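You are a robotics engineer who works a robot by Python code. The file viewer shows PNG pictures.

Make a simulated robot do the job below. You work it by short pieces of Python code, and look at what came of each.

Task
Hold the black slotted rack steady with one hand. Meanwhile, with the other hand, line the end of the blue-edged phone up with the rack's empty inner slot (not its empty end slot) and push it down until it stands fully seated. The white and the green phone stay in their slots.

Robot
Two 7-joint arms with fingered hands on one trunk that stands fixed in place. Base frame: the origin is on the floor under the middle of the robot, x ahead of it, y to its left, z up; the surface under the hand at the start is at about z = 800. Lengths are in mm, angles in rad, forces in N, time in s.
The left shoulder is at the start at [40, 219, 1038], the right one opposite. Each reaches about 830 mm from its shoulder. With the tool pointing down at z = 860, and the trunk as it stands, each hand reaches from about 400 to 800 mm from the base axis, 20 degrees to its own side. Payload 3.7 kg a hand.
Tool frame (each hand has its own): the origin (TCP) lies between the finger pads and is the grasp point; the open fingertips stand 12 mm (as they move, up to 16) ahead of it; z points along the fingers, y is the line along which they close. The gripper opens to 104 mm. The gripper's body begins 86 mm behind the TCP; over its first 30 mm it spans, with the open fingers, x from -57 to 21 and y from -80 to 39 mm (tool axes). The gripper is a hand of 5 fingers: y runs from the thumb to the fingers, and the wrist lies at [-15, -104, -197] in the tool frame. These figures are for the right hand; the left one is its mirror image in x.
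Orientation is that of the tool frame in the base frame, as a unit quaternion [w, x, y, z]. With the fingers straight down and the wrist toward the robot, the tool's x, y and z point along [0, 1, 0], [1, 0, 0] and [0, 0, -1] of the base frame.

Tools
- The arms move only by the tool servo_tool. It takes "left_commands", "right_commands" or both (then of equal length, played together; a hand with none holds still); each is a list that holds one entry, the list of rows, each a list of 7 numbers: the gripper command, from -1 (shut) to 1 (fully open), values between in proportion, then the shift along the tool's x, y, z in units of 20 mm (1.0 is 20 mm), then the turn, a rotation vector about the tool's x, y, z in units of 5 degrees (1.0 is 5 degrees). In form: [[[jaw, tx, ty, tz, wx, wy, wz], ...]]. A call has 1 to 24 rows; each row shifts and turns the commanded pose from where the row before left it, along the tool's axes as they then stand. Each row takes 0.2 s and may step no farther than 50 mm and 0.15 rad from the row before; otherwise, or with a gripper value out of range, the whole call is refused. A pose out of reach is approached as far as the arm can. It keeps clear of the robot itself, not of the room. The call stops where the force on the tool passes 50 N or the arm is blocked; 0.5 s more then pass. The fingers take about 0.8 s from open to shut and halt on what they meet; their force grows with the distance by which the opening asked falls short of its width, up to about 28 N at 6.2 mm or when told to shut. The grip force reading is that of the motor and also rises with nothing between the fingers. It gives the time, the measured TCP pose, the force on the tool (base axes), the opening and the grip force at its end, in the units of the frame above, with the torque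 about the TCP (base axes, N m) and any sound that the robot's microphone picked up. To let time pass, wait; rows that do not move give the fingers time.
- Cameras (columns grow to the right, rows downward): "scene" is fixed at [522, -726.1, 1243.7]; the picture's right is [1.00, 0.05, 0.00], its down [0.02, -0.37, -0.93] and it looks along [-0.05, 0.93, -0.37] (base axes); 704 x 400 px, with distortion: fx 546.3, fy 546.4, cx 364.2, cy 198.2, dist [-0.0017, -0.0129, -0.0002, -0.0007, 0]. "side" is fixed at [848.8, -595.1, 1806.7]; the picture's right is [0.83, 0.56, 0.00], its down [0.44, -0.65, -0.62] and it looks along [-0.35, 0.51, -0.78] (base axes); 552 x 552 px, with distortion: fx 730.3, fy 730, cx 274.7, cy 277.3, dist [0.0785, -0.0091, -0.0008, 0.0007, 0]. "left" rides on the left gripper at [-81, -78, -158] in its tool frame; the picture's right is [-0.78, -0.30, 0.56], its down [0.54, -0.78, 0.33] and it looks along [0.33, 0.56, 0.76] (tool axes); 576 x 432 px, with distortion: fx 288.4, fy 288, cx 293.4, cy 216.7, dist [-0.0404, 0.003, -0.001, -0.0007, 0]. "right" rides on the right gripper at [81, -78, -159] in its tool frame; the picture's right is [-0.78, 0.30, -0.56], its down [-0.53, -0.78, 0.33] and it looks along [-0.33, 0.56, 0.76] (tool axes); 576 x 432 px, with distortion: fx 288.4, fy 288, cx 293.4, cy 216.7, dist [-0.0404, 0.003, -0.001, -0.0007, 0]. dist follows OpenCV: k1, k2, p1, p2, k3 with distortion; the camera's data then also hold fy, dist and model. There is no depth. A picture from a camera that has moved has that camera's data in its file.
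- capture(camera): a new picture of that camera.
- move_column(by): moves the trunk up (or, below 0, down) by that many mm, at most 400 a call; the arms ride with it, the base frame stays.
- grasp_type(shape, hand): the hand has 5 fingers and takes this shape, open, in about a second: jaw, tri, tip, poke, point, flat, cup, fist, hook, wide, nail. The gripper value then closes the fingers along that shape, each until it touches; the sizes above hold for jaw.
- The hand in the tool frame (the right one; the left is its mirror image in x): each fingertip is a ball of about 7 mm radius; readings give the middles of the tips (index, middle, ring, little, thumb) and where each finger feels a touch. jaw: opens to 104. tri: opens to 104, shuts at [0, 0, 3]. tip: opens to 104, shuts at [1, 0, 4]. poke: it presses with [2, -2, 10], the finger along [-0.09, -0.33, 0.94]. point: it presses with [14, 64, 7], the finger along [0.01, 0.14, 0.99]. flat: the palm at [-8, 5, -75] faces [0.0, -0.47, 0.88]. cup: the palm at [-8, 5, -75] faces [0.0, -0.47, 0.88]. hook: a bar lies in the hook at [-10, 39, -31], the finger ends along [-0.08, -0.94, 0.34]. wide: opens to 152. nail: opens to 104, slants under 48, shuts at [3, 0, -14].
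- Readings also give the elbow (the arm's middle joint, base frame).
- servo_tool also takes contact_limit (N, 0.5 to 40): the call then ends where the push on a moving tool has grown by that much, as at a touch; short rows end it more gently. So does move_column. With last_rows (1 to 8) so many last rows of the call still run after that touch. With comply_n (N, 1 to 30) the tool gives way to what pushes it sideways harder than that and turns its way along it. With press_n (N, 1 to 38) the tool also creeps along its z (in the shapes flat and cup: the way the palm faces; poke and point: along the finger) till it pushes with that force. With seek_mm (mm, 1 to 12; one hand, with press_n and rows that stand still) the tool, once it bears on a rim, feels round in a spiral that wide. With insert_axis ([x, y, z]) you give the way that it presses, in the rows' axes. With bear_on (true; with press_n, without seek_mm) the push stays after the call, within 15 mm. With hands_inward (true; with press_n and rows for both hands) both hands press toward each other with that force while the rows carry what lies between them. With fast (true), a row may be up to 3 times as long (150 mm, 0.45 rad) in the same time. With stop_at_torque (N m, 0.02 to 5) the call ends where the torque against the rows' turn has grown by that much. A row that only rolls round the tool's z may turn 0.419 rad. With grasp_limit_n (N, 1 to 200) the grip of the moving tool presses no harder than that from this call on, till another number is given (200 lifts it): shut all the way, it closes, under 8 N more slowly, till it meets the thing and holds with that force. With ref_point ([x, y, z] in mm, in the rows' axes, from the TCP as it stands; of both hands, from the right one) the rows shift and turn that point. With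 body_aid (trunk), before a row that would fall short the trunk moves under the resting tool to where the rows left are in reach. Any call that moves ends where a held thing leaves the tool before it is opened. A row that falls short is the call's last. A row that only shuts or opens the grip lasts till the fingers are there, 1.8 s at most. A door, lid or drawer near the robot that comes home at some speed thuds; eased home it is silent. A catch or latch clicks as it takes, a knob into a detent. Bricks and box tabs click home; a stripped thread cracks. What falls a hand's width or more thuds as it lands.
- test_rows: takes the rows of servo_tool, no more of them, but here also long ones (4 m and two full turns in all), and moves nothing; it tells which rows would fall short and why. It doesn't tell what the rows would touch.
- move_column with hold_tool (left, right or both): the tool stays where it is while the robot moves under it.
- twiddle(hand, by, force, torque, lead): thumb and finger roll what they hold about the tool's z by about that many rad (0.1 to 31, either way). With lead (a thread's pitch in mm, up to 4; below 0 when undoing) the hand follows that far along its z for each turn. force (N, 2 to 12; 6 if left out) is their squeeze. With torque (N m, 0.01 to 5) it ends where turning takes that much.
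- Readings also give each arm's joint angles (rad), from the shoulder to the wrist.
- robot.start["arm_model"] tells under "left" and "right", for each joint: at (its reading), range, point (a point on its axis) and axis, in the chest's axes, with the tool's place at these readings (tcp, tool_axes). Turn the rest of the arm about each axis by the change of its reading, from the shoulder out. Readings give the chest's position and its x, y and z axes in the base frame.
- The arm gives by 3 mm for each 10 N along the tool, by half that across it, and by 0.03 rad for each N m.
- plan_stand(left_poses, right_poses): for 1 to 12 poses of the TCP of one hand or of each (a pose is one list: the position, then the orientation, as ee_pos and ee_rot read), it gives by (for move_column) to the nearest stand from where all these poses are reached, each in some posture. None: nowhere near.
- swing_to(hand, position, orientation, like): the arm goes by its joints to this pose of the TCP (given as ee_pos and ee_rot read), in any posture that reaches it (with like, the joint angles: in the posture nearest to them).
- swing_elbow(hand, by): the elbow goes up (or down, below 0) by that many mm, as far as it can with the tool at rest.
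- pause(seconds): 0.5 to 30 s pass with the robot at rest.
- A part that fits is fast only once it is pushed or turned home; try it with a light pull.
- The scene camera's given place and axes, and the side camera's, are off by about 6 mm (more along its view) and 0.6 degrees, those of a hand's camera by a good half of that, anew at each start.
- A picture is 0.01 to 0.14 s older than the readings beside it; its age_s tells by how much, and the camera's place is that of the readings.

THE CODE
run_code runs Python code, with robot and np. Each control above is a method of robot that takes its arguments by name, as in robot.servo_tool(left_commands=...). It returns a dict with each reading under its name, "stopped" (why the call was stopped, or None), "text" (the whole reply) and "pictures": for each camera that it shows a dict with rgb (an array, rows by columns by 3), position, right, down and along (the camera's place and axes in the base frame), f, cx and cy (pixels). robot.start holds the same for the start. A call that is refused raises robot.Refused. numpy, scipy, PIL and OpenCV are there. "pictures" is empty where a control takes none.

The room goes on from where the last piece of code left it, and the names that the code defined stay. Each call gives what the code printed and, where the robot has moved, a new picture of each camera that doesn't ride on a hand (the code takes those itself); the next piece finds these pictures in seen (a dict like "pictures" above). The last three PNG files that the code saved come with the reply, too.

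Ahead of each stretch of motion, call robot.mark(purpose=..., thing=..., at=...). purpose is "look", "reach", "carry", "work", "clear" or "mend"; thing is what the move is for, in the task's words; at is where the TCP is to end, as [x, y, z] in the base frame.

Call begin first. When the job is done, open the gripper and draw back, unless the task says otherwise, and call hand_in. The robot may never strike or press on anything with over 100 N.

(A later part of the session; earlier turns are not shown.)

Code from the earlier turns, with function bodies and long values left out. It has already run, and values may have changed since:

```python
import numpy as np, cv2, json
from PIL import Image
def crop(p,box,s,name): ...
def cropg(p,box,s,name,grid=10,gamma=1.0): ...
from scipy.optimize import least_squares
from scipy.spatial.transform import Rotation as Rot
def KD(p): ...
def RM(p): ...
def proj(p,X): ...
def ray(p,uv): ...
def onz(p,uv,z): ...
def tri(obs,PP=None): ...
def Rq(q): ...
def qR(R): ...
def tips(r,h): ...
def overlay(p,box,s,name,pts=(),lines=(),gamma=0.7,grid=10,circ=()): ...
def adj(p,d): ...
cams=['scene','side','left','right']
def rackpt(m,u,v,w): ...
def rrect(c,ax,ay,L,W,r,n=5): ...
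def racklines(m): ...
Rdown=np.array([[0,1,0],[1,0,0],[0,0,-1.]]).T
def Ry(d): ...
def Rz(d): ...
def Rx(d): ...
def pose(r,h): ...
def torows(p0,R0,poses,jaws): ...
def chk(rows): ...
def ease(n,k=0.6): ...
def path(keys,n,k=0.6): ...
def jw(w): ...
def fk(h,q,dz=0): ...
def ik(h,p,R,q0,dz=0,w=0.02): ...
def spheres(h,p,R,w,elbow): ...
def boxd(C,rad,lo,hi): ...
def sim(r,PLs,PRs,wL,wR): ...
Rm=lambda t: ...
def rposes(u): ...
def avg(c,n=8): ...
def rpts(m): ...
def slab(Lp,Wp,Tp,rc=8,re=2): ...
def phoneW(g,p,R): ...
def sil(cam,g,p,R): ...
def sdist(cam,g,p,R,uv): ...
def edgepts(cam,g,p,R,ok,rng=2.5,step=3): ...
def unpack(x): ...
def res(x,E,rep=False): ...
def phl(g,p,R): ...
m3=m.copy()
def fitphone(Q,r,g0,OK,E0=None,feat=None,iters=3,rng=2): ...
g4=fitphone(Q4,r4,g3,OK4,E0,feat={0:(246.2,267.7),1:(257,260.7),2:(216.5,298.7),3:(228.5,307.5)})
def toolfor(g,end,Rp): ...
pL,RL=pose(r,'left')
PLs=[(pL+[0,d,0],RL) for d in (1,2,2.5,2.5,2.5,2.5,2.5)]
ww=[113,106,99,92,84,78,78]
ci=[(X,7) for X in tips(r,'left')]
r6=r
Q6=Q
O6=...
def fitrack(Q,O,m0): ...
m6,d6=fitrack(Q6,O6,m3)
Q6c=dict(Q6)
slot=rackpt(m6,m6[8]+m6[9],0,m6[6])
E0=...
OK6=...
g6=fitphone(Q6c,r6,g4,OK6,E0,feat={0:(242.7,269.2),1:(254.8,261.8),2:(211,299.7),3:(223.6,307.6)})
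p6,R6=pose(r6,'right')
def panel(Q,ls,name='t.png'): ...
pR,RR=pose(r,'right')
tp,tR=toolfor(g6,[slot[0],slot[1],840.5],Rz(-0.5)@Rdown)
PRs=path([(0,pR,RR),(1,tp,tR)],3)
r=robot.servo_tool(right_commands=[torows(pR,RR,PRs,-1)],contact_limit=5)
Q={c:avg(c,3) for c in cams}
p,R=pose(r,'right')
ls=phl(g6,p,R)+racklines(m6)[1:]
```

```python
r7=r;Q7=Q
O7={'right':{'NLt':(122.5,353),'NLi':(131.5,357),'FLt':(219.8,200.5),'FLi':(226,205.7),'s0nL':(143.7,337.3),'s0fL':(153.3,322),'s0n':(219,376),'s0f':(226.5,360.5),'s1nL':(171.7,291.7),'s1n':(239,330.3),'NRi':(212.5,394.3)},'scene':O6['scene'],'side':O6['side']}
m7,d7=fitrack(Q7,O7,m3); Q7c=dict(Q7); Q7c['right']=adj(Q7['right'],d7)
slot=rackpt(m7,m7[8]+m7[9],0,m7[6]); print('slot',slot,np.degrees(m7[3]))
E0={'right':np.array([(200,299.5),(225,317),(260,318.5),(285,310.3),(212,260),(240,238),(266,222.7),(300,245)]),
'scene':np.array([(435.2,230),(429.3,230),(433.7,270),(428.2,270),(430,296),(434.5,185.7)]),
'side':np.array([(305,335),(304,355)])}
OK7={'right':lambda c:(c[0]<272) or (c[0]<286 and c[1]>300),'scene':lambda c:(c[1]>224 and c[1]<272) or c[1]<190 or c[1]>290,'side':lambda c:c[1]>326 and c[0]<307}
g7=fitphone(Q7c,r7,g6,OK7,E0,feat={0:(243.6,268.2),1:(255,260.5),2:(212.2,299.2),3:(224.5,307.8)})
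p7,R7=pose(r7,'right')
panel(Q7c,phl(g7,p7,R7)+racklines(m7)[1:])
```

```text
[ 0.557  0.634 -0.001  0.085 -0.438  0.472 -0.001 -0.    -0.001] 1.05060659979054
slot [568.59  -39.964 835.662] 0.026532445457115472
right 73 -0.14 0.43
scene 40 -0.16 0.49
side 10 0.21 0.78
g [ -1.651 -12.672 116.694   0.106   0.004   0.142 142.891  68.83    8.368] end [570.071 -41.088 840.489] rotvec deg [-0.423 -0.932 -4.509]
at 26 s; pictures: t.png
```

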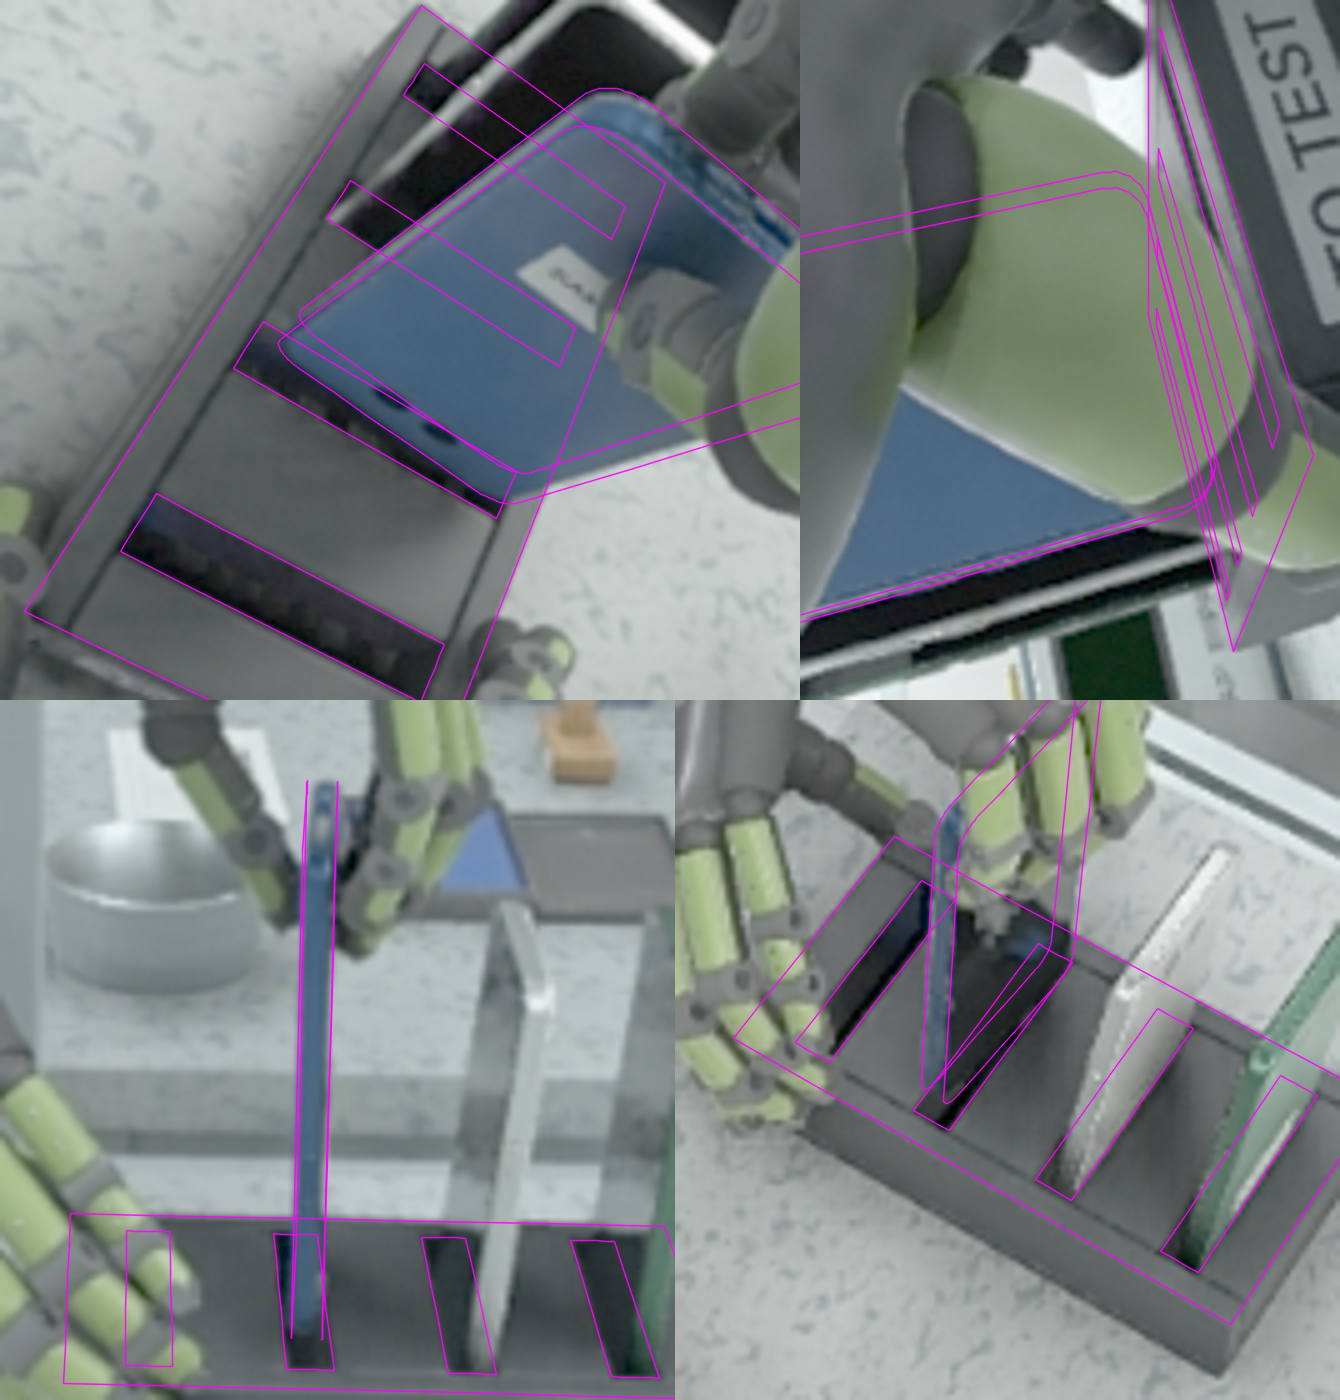

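```python
gm=0.7*g7+0.3*g6
pR,RR=pose(r,'right')
zs=[839.5,838,835,831,826,821,816,811,807,803]
PRs=[toolfor(gm,[slot[0],slot[1],z],Ry(-0.3)@Rdown) for z in zs]
print(PRs[0][0],PRs[-1][0])
robot.mark(purpose='work',thing='blue-edged phone',at=[float(v) for v in PRs[-2][0].round(1)])
r=robot.servo_tool(right_commands=[torows(pR,RR,PRs,-1)],contact_limit=6); print(r['text'])
Q={c:avg(c,3) for c in cams}
p,R=pose(r,'right'); print(phoneW(gm,p,R)[0])
ls=phl(gm,p,R)+racklines(m7)[1:]
overlay(Q['right'],(100,195,330,400),5,'c3.png',gamma=0.45)
overlay(Q['scene'],(400,175,520,315),7,'c1.png',gamma=0.55)
panel(Q,ls)
```

```text
[567.797 -37.246 957.274] [567.797 -37.246 920.774]
time_s: 28.2
left_ee_pos: [517.1, -36.8, 821.5]
left_ee_rot: [0.006, 0.907, 0.0, 0.421]
left_ft_force: [-3.1, -0.1, 0.9]
left_ft_torque: [-0.18, -0.04, -0.12]
left_grip_width: 96.7
left_finger_force: 19.8
left_shape: wide
left_fingertips: [[-6.0, 59.0, 2.0], [11.8, 55.4, 3.5], [26.7, 49.8, 1.0], [42.0, 49.6, -15.8], [0.2, -53.8, 3.8]]
left_touch: [[-6.0, 50.5, -14.8], [10.7, 51.2, 4.6], -, -, [0.0, -45.2, -20.4]]
left_joint angles: [1.688, 0.454, -1.96, 1.955, 0.398, -0.651, 0.365]
left_elbow: [332.7, 340.2, 1064.6]
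right_ee_pos: [567.3, -38.8, 923.6]
right_ee_rot: [0.042, 0.664, 0.746, 0.038]
right_ft_force: [0.7, 0.4, 2.4]
right_ft_torque: [0.01, 0.02, 0.0]
right_grip_width: 6.0
right_finger_force: 28.0
right_shape: jaw
right_fingertips: [[8.2, 8.7, 3.3], [-11.2, 9.3, 2.8], [-28.1, 7.2, 0.7], [-41.9, 8.5, -12.0], [0.9, -7.2, 1.2]]
right_touch: [[8.2, 5.4, 3.0], [-10.3, 4.1, 2.7], [-27.0, 1.8, -0.2], -, [0.7, -2.7, 2.3]]
right_joint angles: [1.3, 0.304, -0.962, 1.682, 0.658, -1.691, 0.881]
right_elbow: [339.5, -298.0, 963.9]
right joints allow a turn about the tool's z of: [2.094, -2.269]
trunk travel left (down, up): [-275.0, 196.0]
chest position: [1.1, 0.1, 1035.0]
chest axes: [[1.0, -0.0001, -0.0014], [0.0001, 1.0, 0.0001], [0.0014, -0.0001, 1.0]]
[567.837 -41.192 805.818]
at 28 s; pictures: scene, side, c3.png, c1.png, t.png
```

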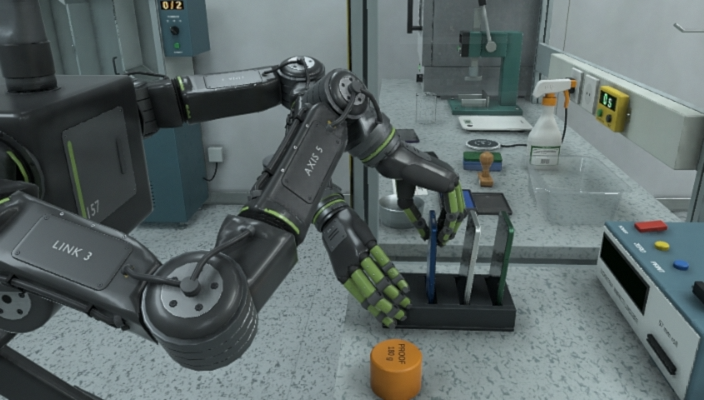

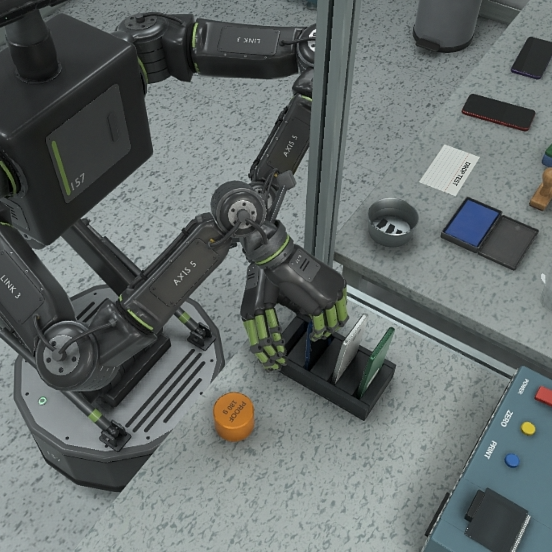

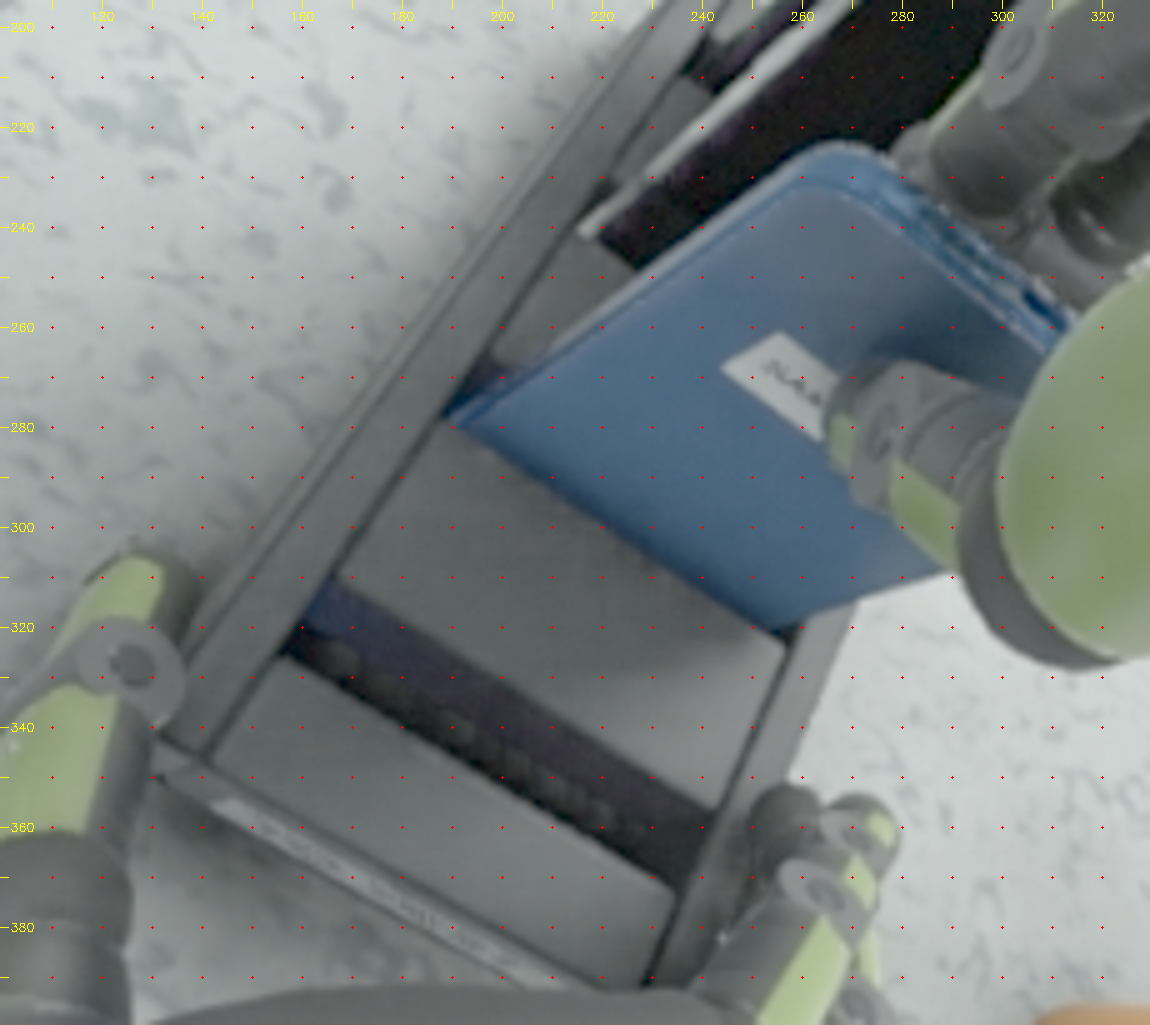

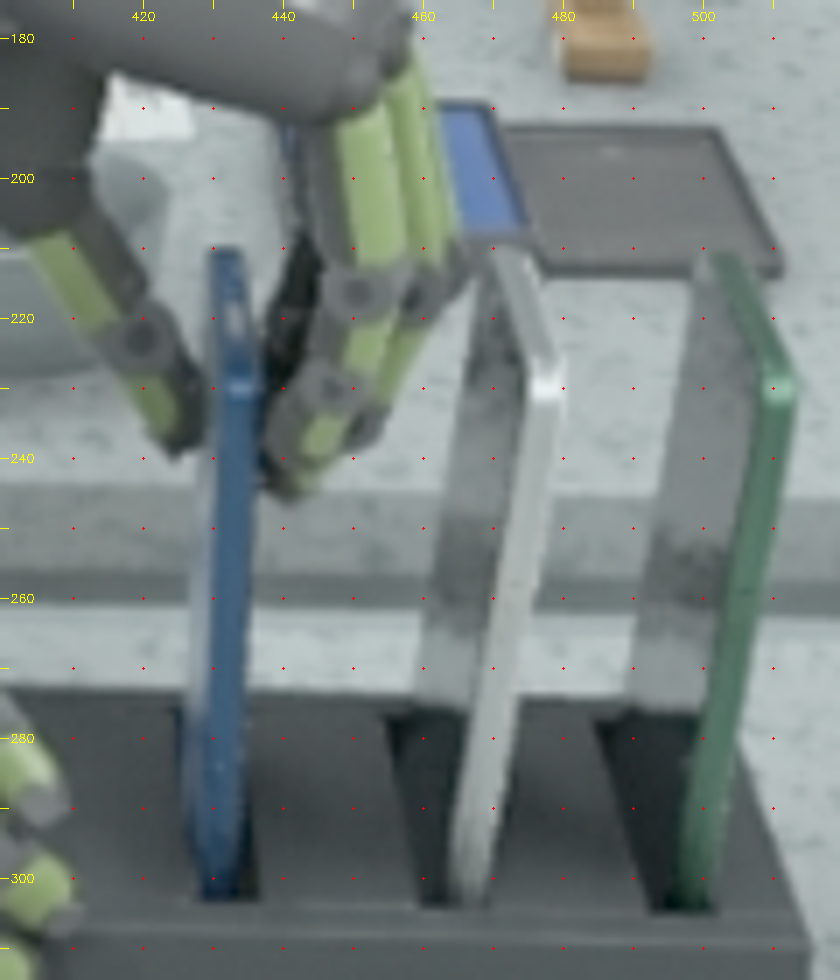

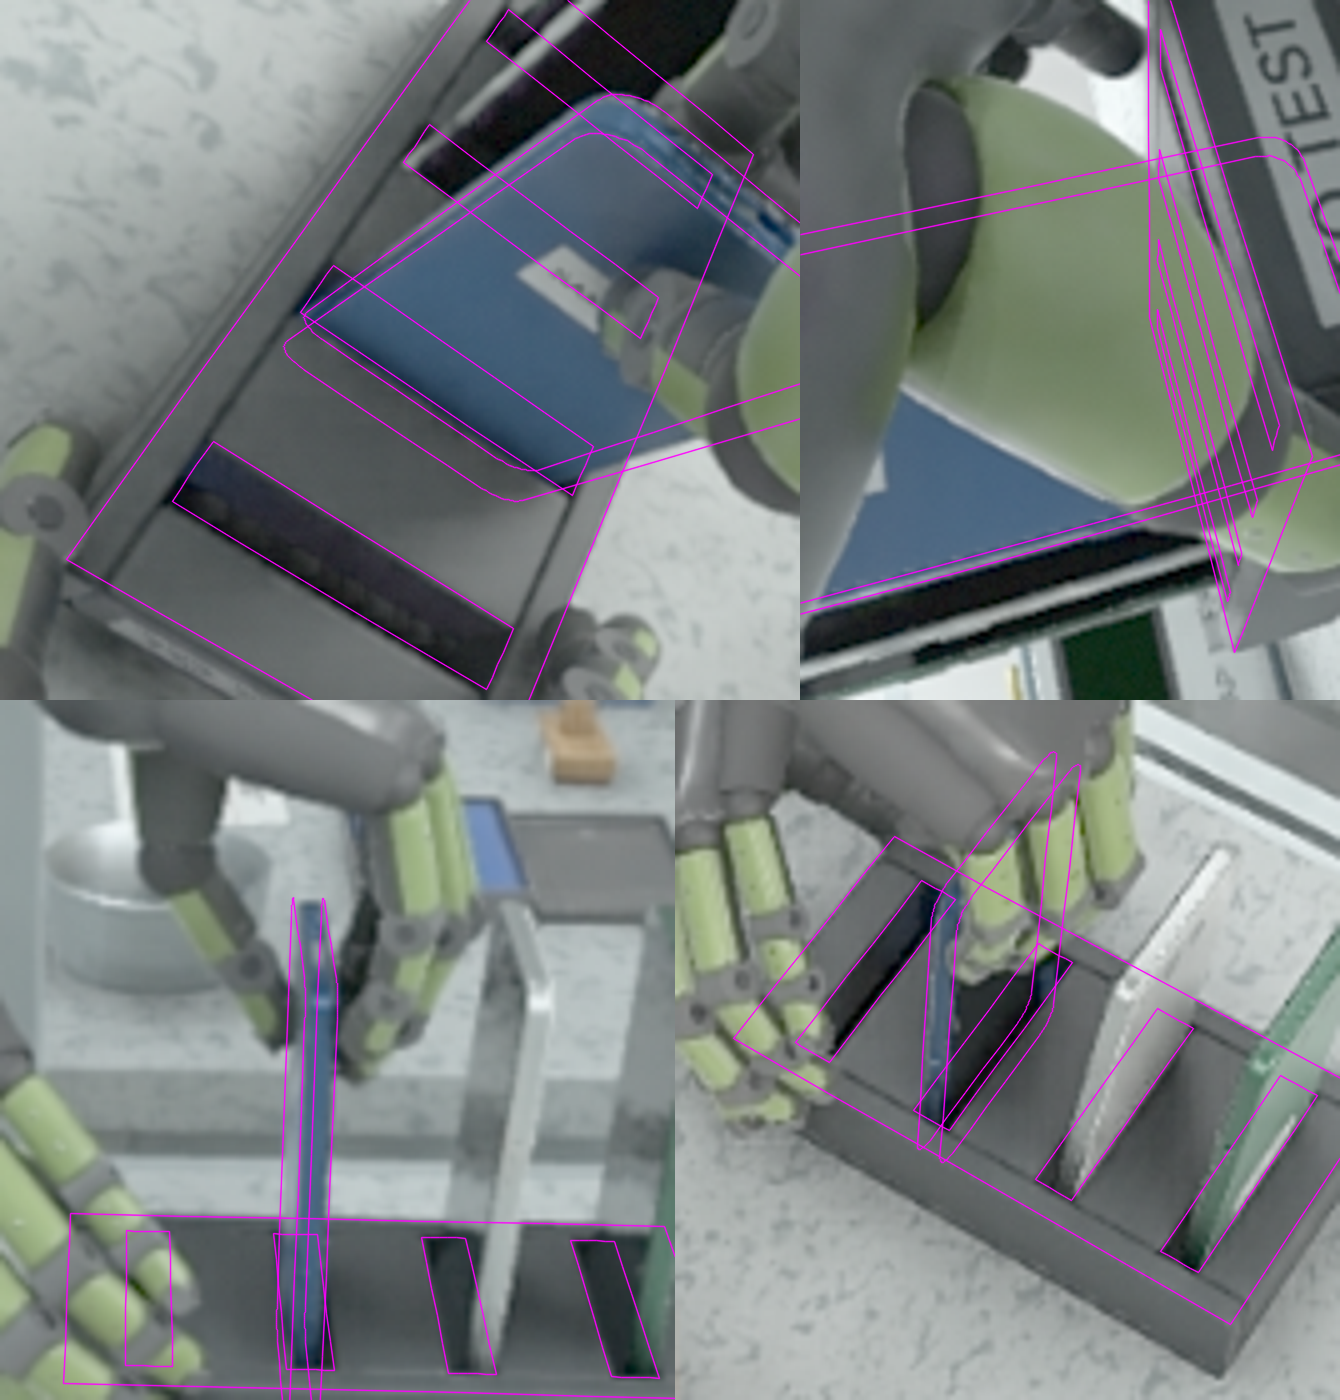

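```python
r8=r
pR,RR=pose(r,'right')
ax=[float(v) for v in RR.T@[0,0,-1]]
robot.mark(purpose='work',thing='blue-edged phone',at=[567.3,-38.8,922])
r=robot.servo_tool(right_commands=[[[-1,0,0,0,0,0,0]]*4],press_n=12,insert_axis=ax); print(r['text'])
Q={c:avg(c,3) for c in ['scene','right']}
overlay(Q['scene'],(400,175,520,315),7,'c1.png',gamma=0.55)
```

```text
time_s: 29.2
left_ee_pos: [517.1, -36.7, 821.4]
left_ee_rot: [0.006, 0.907, 0.0, 0.421]
left_ft_force: [-2.5, -1.7, 0.7]
left_mean force: [-2.05, -1.1, 0.52]
left_ft_torque: [-0.19, -0.01, -0.07]
left_grip_width: 96.6
left_finger_force: 19.8
left_shape: wide
left_fingertips: [[-6.7, 60.0, 1.9], [11.8, 55.4, 3.5], [26.7, 49.8, 1.0], [42.0, 49.6, -15.8], [0.2, -53.8, 3.8]]
left_touch: [[-6.1, 50.7, -15.7], [10.4, 49.4, 4.4], -, -, [-0.2, -45.1, -21.7]]
left_joint angles: [1.688, 0.454, -1.962, 1.953, 0.398, -0.649, 0.365]
left_elbow: [329.5, 343.3, 1064.1]
right_ee_pos: [567.2, -38.6, 923.2]
right_ee_rot: [0.043, 0.664, 0.746, 0.04]
right_ft_force: [-1.1, -0.3, 9.6]
right_mean force: [-0.18, -0.31, 7.53]
right_ft_torque: [-0.03, -0.01, 0.01]
right_grip_width: 5.9
right_finger_force: 28.1
right_shape: jaw
right_fingertips: [[6.6, 9.9, 3.3], [-11.2, 9.3, 2.8], [-27.3, 6.7, 0.9], [-41.9, 8.5, -12.0], [1.8, -7.0, 2.5]]
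right_touch: [[7.6, 6.4, 3.2], [-10.5, 4.5, 2.4], [-27.0, 2.4, 0.1], -, [0.8, -2.9, 2.5]]
right_joint angles: [1.295, 0.305, -0.962, 1.686, 0.653, -1.686, 0.881]
right_elbow: [338.0, -299.9, 962.0]
right joints allow a turn about the tool's z of: [2.094, -2.269]
trunk travel left (down, up): [-275.0, 196.0]
chest position: [0.4, 0.5, 1035.5]
chest axes: [[1.0, -0.0001, -0.0007], [0.0001, 1.0, 0.0001], [0.0007, -0.0001, 1.0]]
at 29 s; pictures: scene, side, c1.png
```

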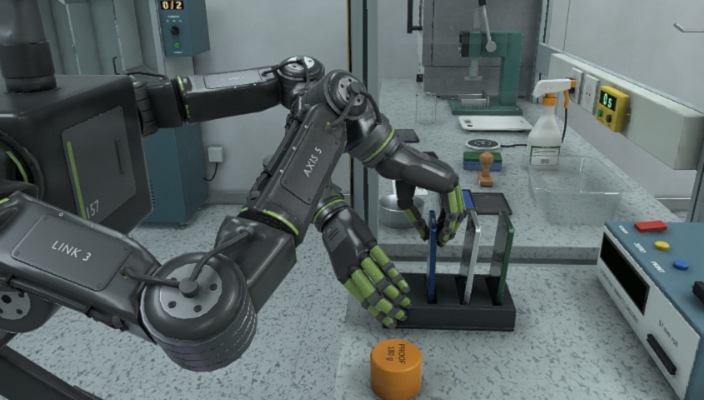

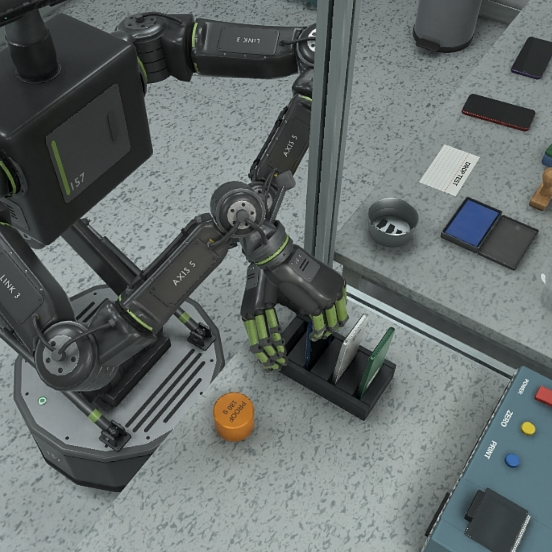

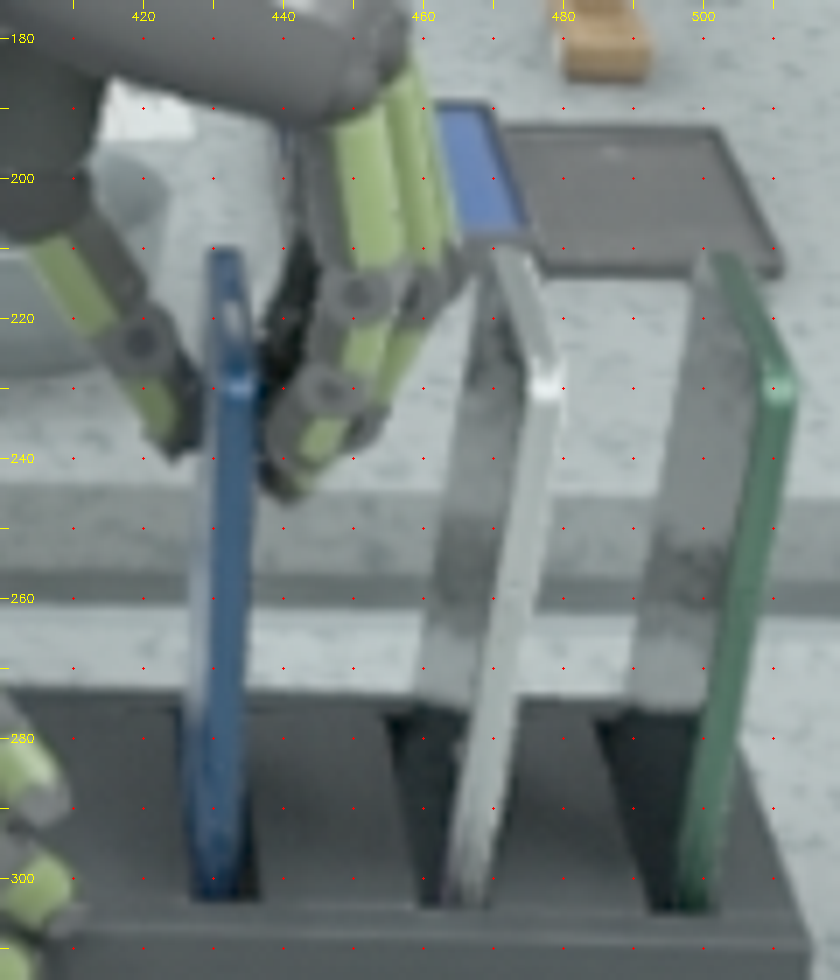

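```python
pR,RR=pose(r,'right'); pL,RL=pose(r,'left')
up=[(0,0,0.5),(-0.5,0,2),(-1,0,3),(-1,0,7),(-1,0,16),(-1,0,28),(-2,0,41),(-4,-3,54),(-8,-12,66),(-14,-28,77),(-21,-48,86),(-28,-68,92),(-33,-84,96),(-36,-94,98),(-37,-98,99),(-37,-98,99),(-37,-98,99)]
wR=[12,18,23,24,24,24,24,28,38,52,68,84,98,104,104,104,104]
PRs=[(pR+np.array(d,float),RR) for d in up]
back=[0]*10+[3,12,26,43,59,71,77]
wL=[78]*7+[100,120,136]+[140]*7
PLs=[(pL-RL[:,2]*b,RL) for b in back]
sim(r,PLs[8::2],PRs[8::2],140,80)
rowsR=torows(pR,RR,PRs,[min(1,jw(w)) for w in wR]); rowsL=torows(pL,RL,PLs,[w/76-1 for w in wL])
t=robot.test_rows(left_commands=[rowsL],right_commands=[rowsR])['text'];print(t,chk(rowsR),chk(rowsL))
if 'every row' in t:
    robot.mark(purpose='clear',thing='blue-edged phone and black slotted rack',at=[float(v) for v in PRs[-1][0].round()])
    r=robot.servo_tool(left_commands=[rowsL],right_commands=[rowsR]); print(r['text'])
    Q={c:avg(c,3) for c in cams}
    overlay(Q['scene'],(350,175,530,340),6,'c1.png',gamma=0.55,lines=racklines(m3)[:2])
    overlay(Q['side'],(210,270,410,450),6,'c2.png',gamma=0.55,lines=racklines(m3)[:2])
    Image.fromarray(np.hstack([Q['left']['rgb'],Q['right']['rgb']]).astype(np.uint8)).save('h.png')
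```

```text
[517. -37. 821.] [559. -51. 989.] tip [579. -53. 875.] arms 58 (11,12) post 21 49 table 7 err 0 0 [ 1.95 -0.65] [ 1.66 -1.78]
[515. -37. 823.] [ 546.  -87. 1009.] tip [566. -89. 895.] arms 75 (11,12) post 23 85 table 9 err 0 0 [ 1.96 -0.65] [ 1.73 -1.83]
[497. -36. 838.] [ 534. -123. 1019.] tip [ 554. -125.  905.] arms 88 (11,12) post 38 122 table 24 err 0 0 [ 2.03 -0.71] [ 1.8  -1.86]
[472. -36. 859.] [ 530. -137. 1022.] tip [ 550. -139.  908.] arms 85 (10,12) post 46 136 table 45 err 0 0 [ 2.13 -0.78] [ 1.82 -1.86]
[458. -36. 871.] [ 530. -137. 1022.] tip [ 550. -139.  908.] arms 76 (10,12) post 46 136 table 56 err 0 0 [ 2.19 -0.82] [ 1.82 -1.86]
every row is in reach
left fingertips at the last pose, as now bent (base frame): [[457.0, -96.0, 865.0], [469.0, -91.0, 877.0], [477.0, -86.0, 891.0], [474.0, -86.0, 913.0], [461.0, 18.0, 868.0]]
right fingertips at the last pose, as now bent (base frame): [[540.0, -128.0, 1013.0], [541.0, -146.0, 1014.0], [540.0, -162.0, 1016.0], [542.0, -177.0, 1029.0], [524.0, -136.0, 1013.0]] (17, np.float64(23.0), np.float64(0.0)) (17, np.float64(17.0), np.float64(0.0))
time_s: 35.0
left_ee_pos: [459.0, -36.4, 870.6]
left_ee_rot: [0.003, 0.908, 0.001, 0.42]
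left_ft_force: [0.4, 0.4, 0.6]
left_ft_torque: [-0.03, 0.0, -0.02]
left_grip_width: 139.4
left_finger_force: 0.0
left_shape: wide
left_fingertips: [[-6.2, 77.0, -9.3], [10.8, 77.8, -7.1], [26.6, 77.9, -12.8], [44.1, 72.6, -33.2], [0.6, -78.1, -8.1]]
left_joint angles: [1.798, 0.483, -1.904, 2.192, 0.496, -0.836, 0.4]
left_elbow: [322.2, 350.5, 1096.3]
right_ee_pos: [530.5, -135.4, 1015.3]
right_ee_rot: [0.043, 0.664, 0.746, 0.036]
right_ft_force: [-0.1, 0.8, 0.6]
right_ft_torque: [0.03, -0.01, 0.0]
right_grip_width: 97.2
right_finger_force: 0.1
right_shape: jaw
right_fingertips: [[6.7, 56.1, 4.8], [-10.7, 58.1, 4.2], [-27.7, 59.8, 1.3], [-43.0, 57.1, -18.9], [0.2, -60.5, 1.2]]
right_joint angles: [1.445, 0.552, -0.829, 1.834, 0.932, -1.819, 0.806]
right_elbow: [319.4, -371.3, 1017.8]
left joints allow a turn about the tool's z of: [0.698, -2.443]
right joints allow a turn about the tool's z of: [2.269, -2.269]
trunk travel left (down, up): [-272.0, 199.0]
chest position: [2.0, -0.0, 1037.5]
chest axes: [[1.0, 0.0, -0.0019], [0.0, 1.0, 0.0004], [0.0019, -0.0004, 1.0]]
at 39 s; pictures: scene, side, c1.png, c2.png, h.png
```

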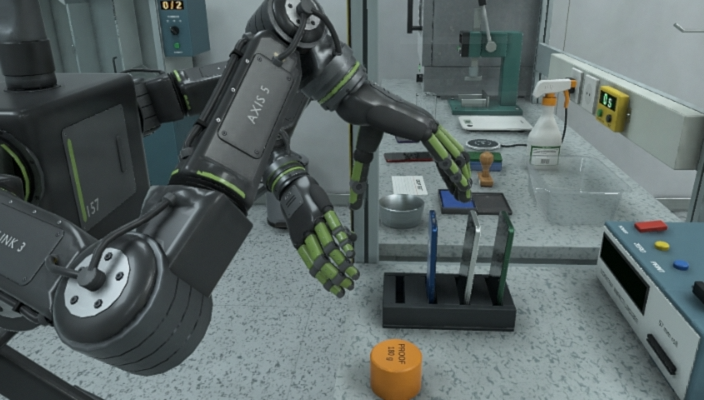

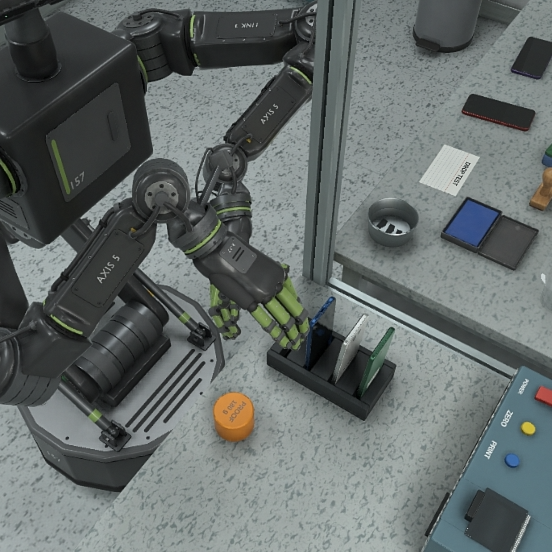

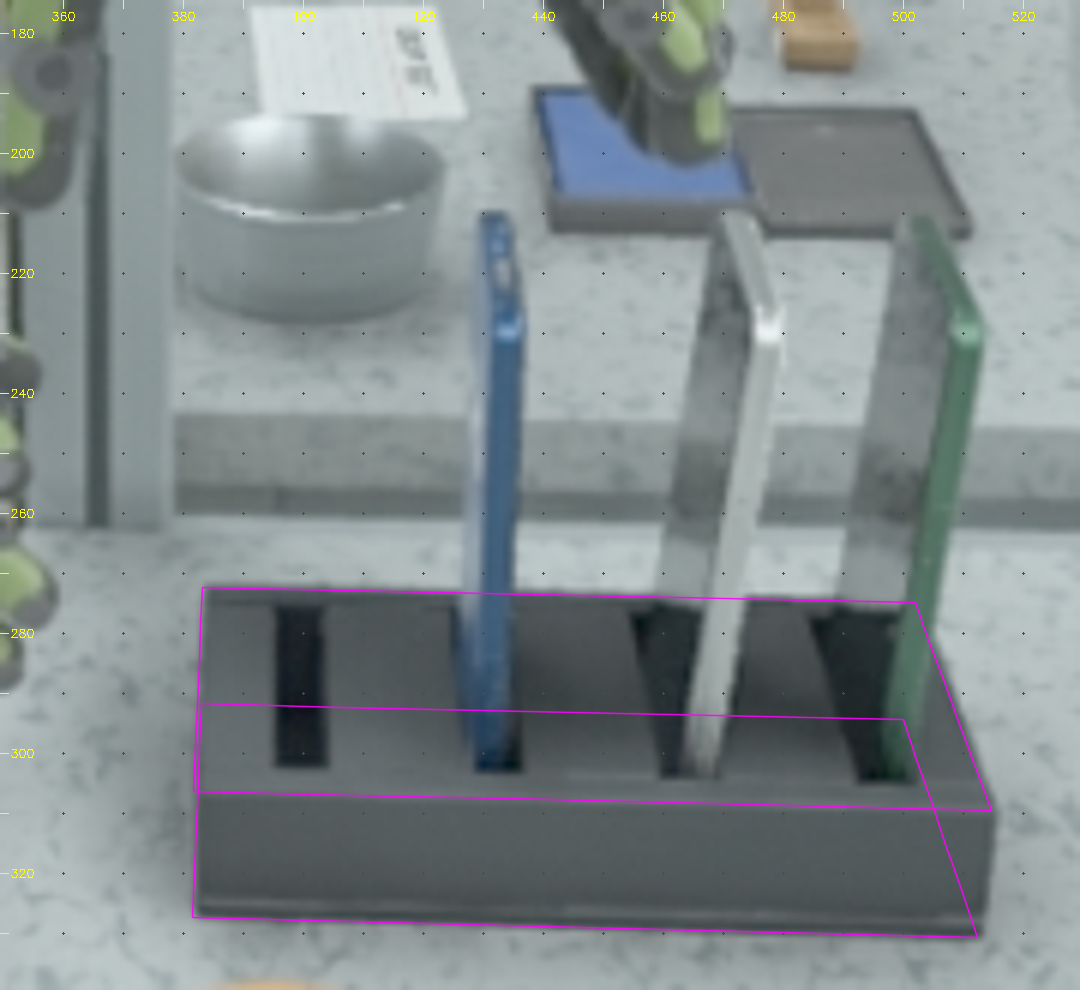

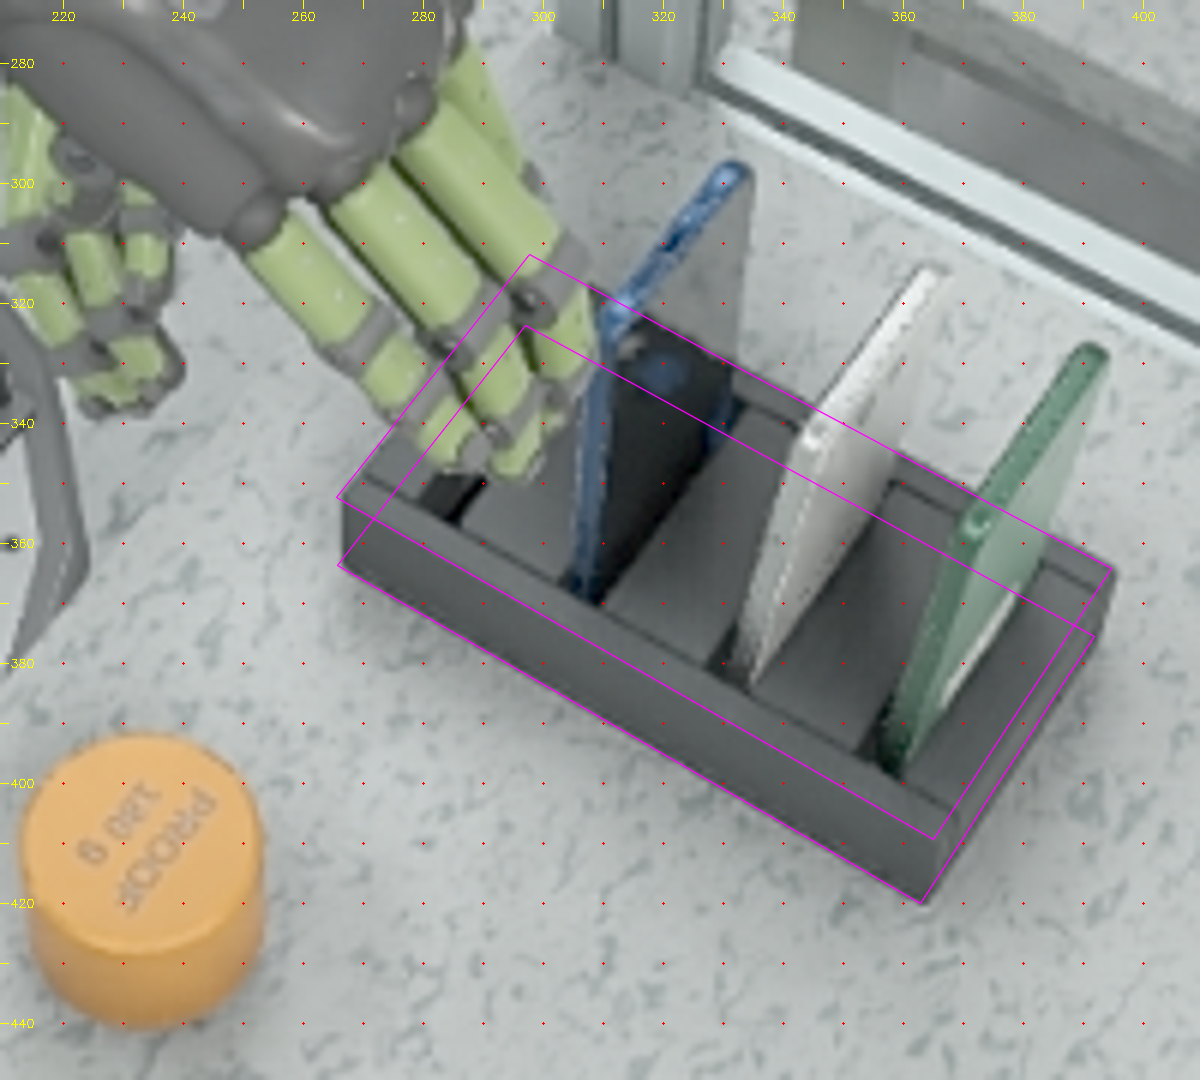

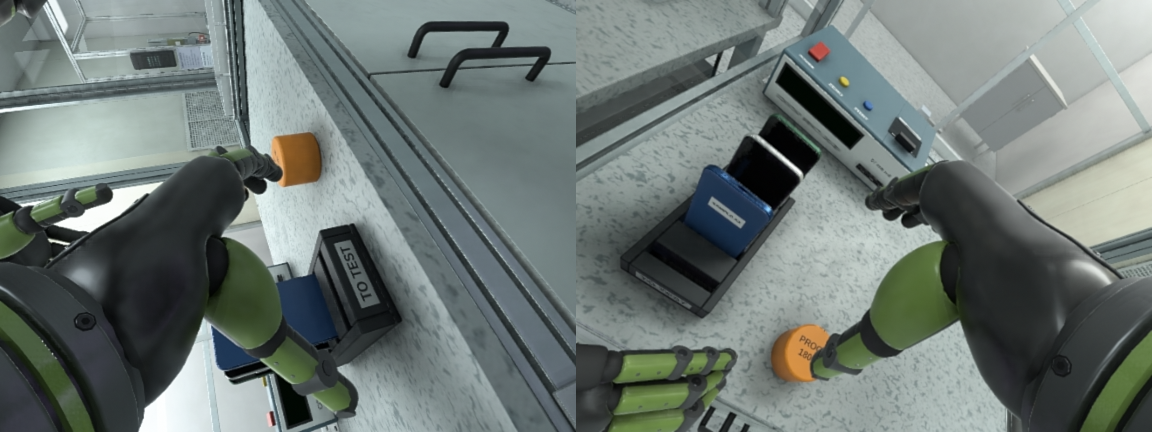

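Request:
hand_in()

```text
Handed in.
```

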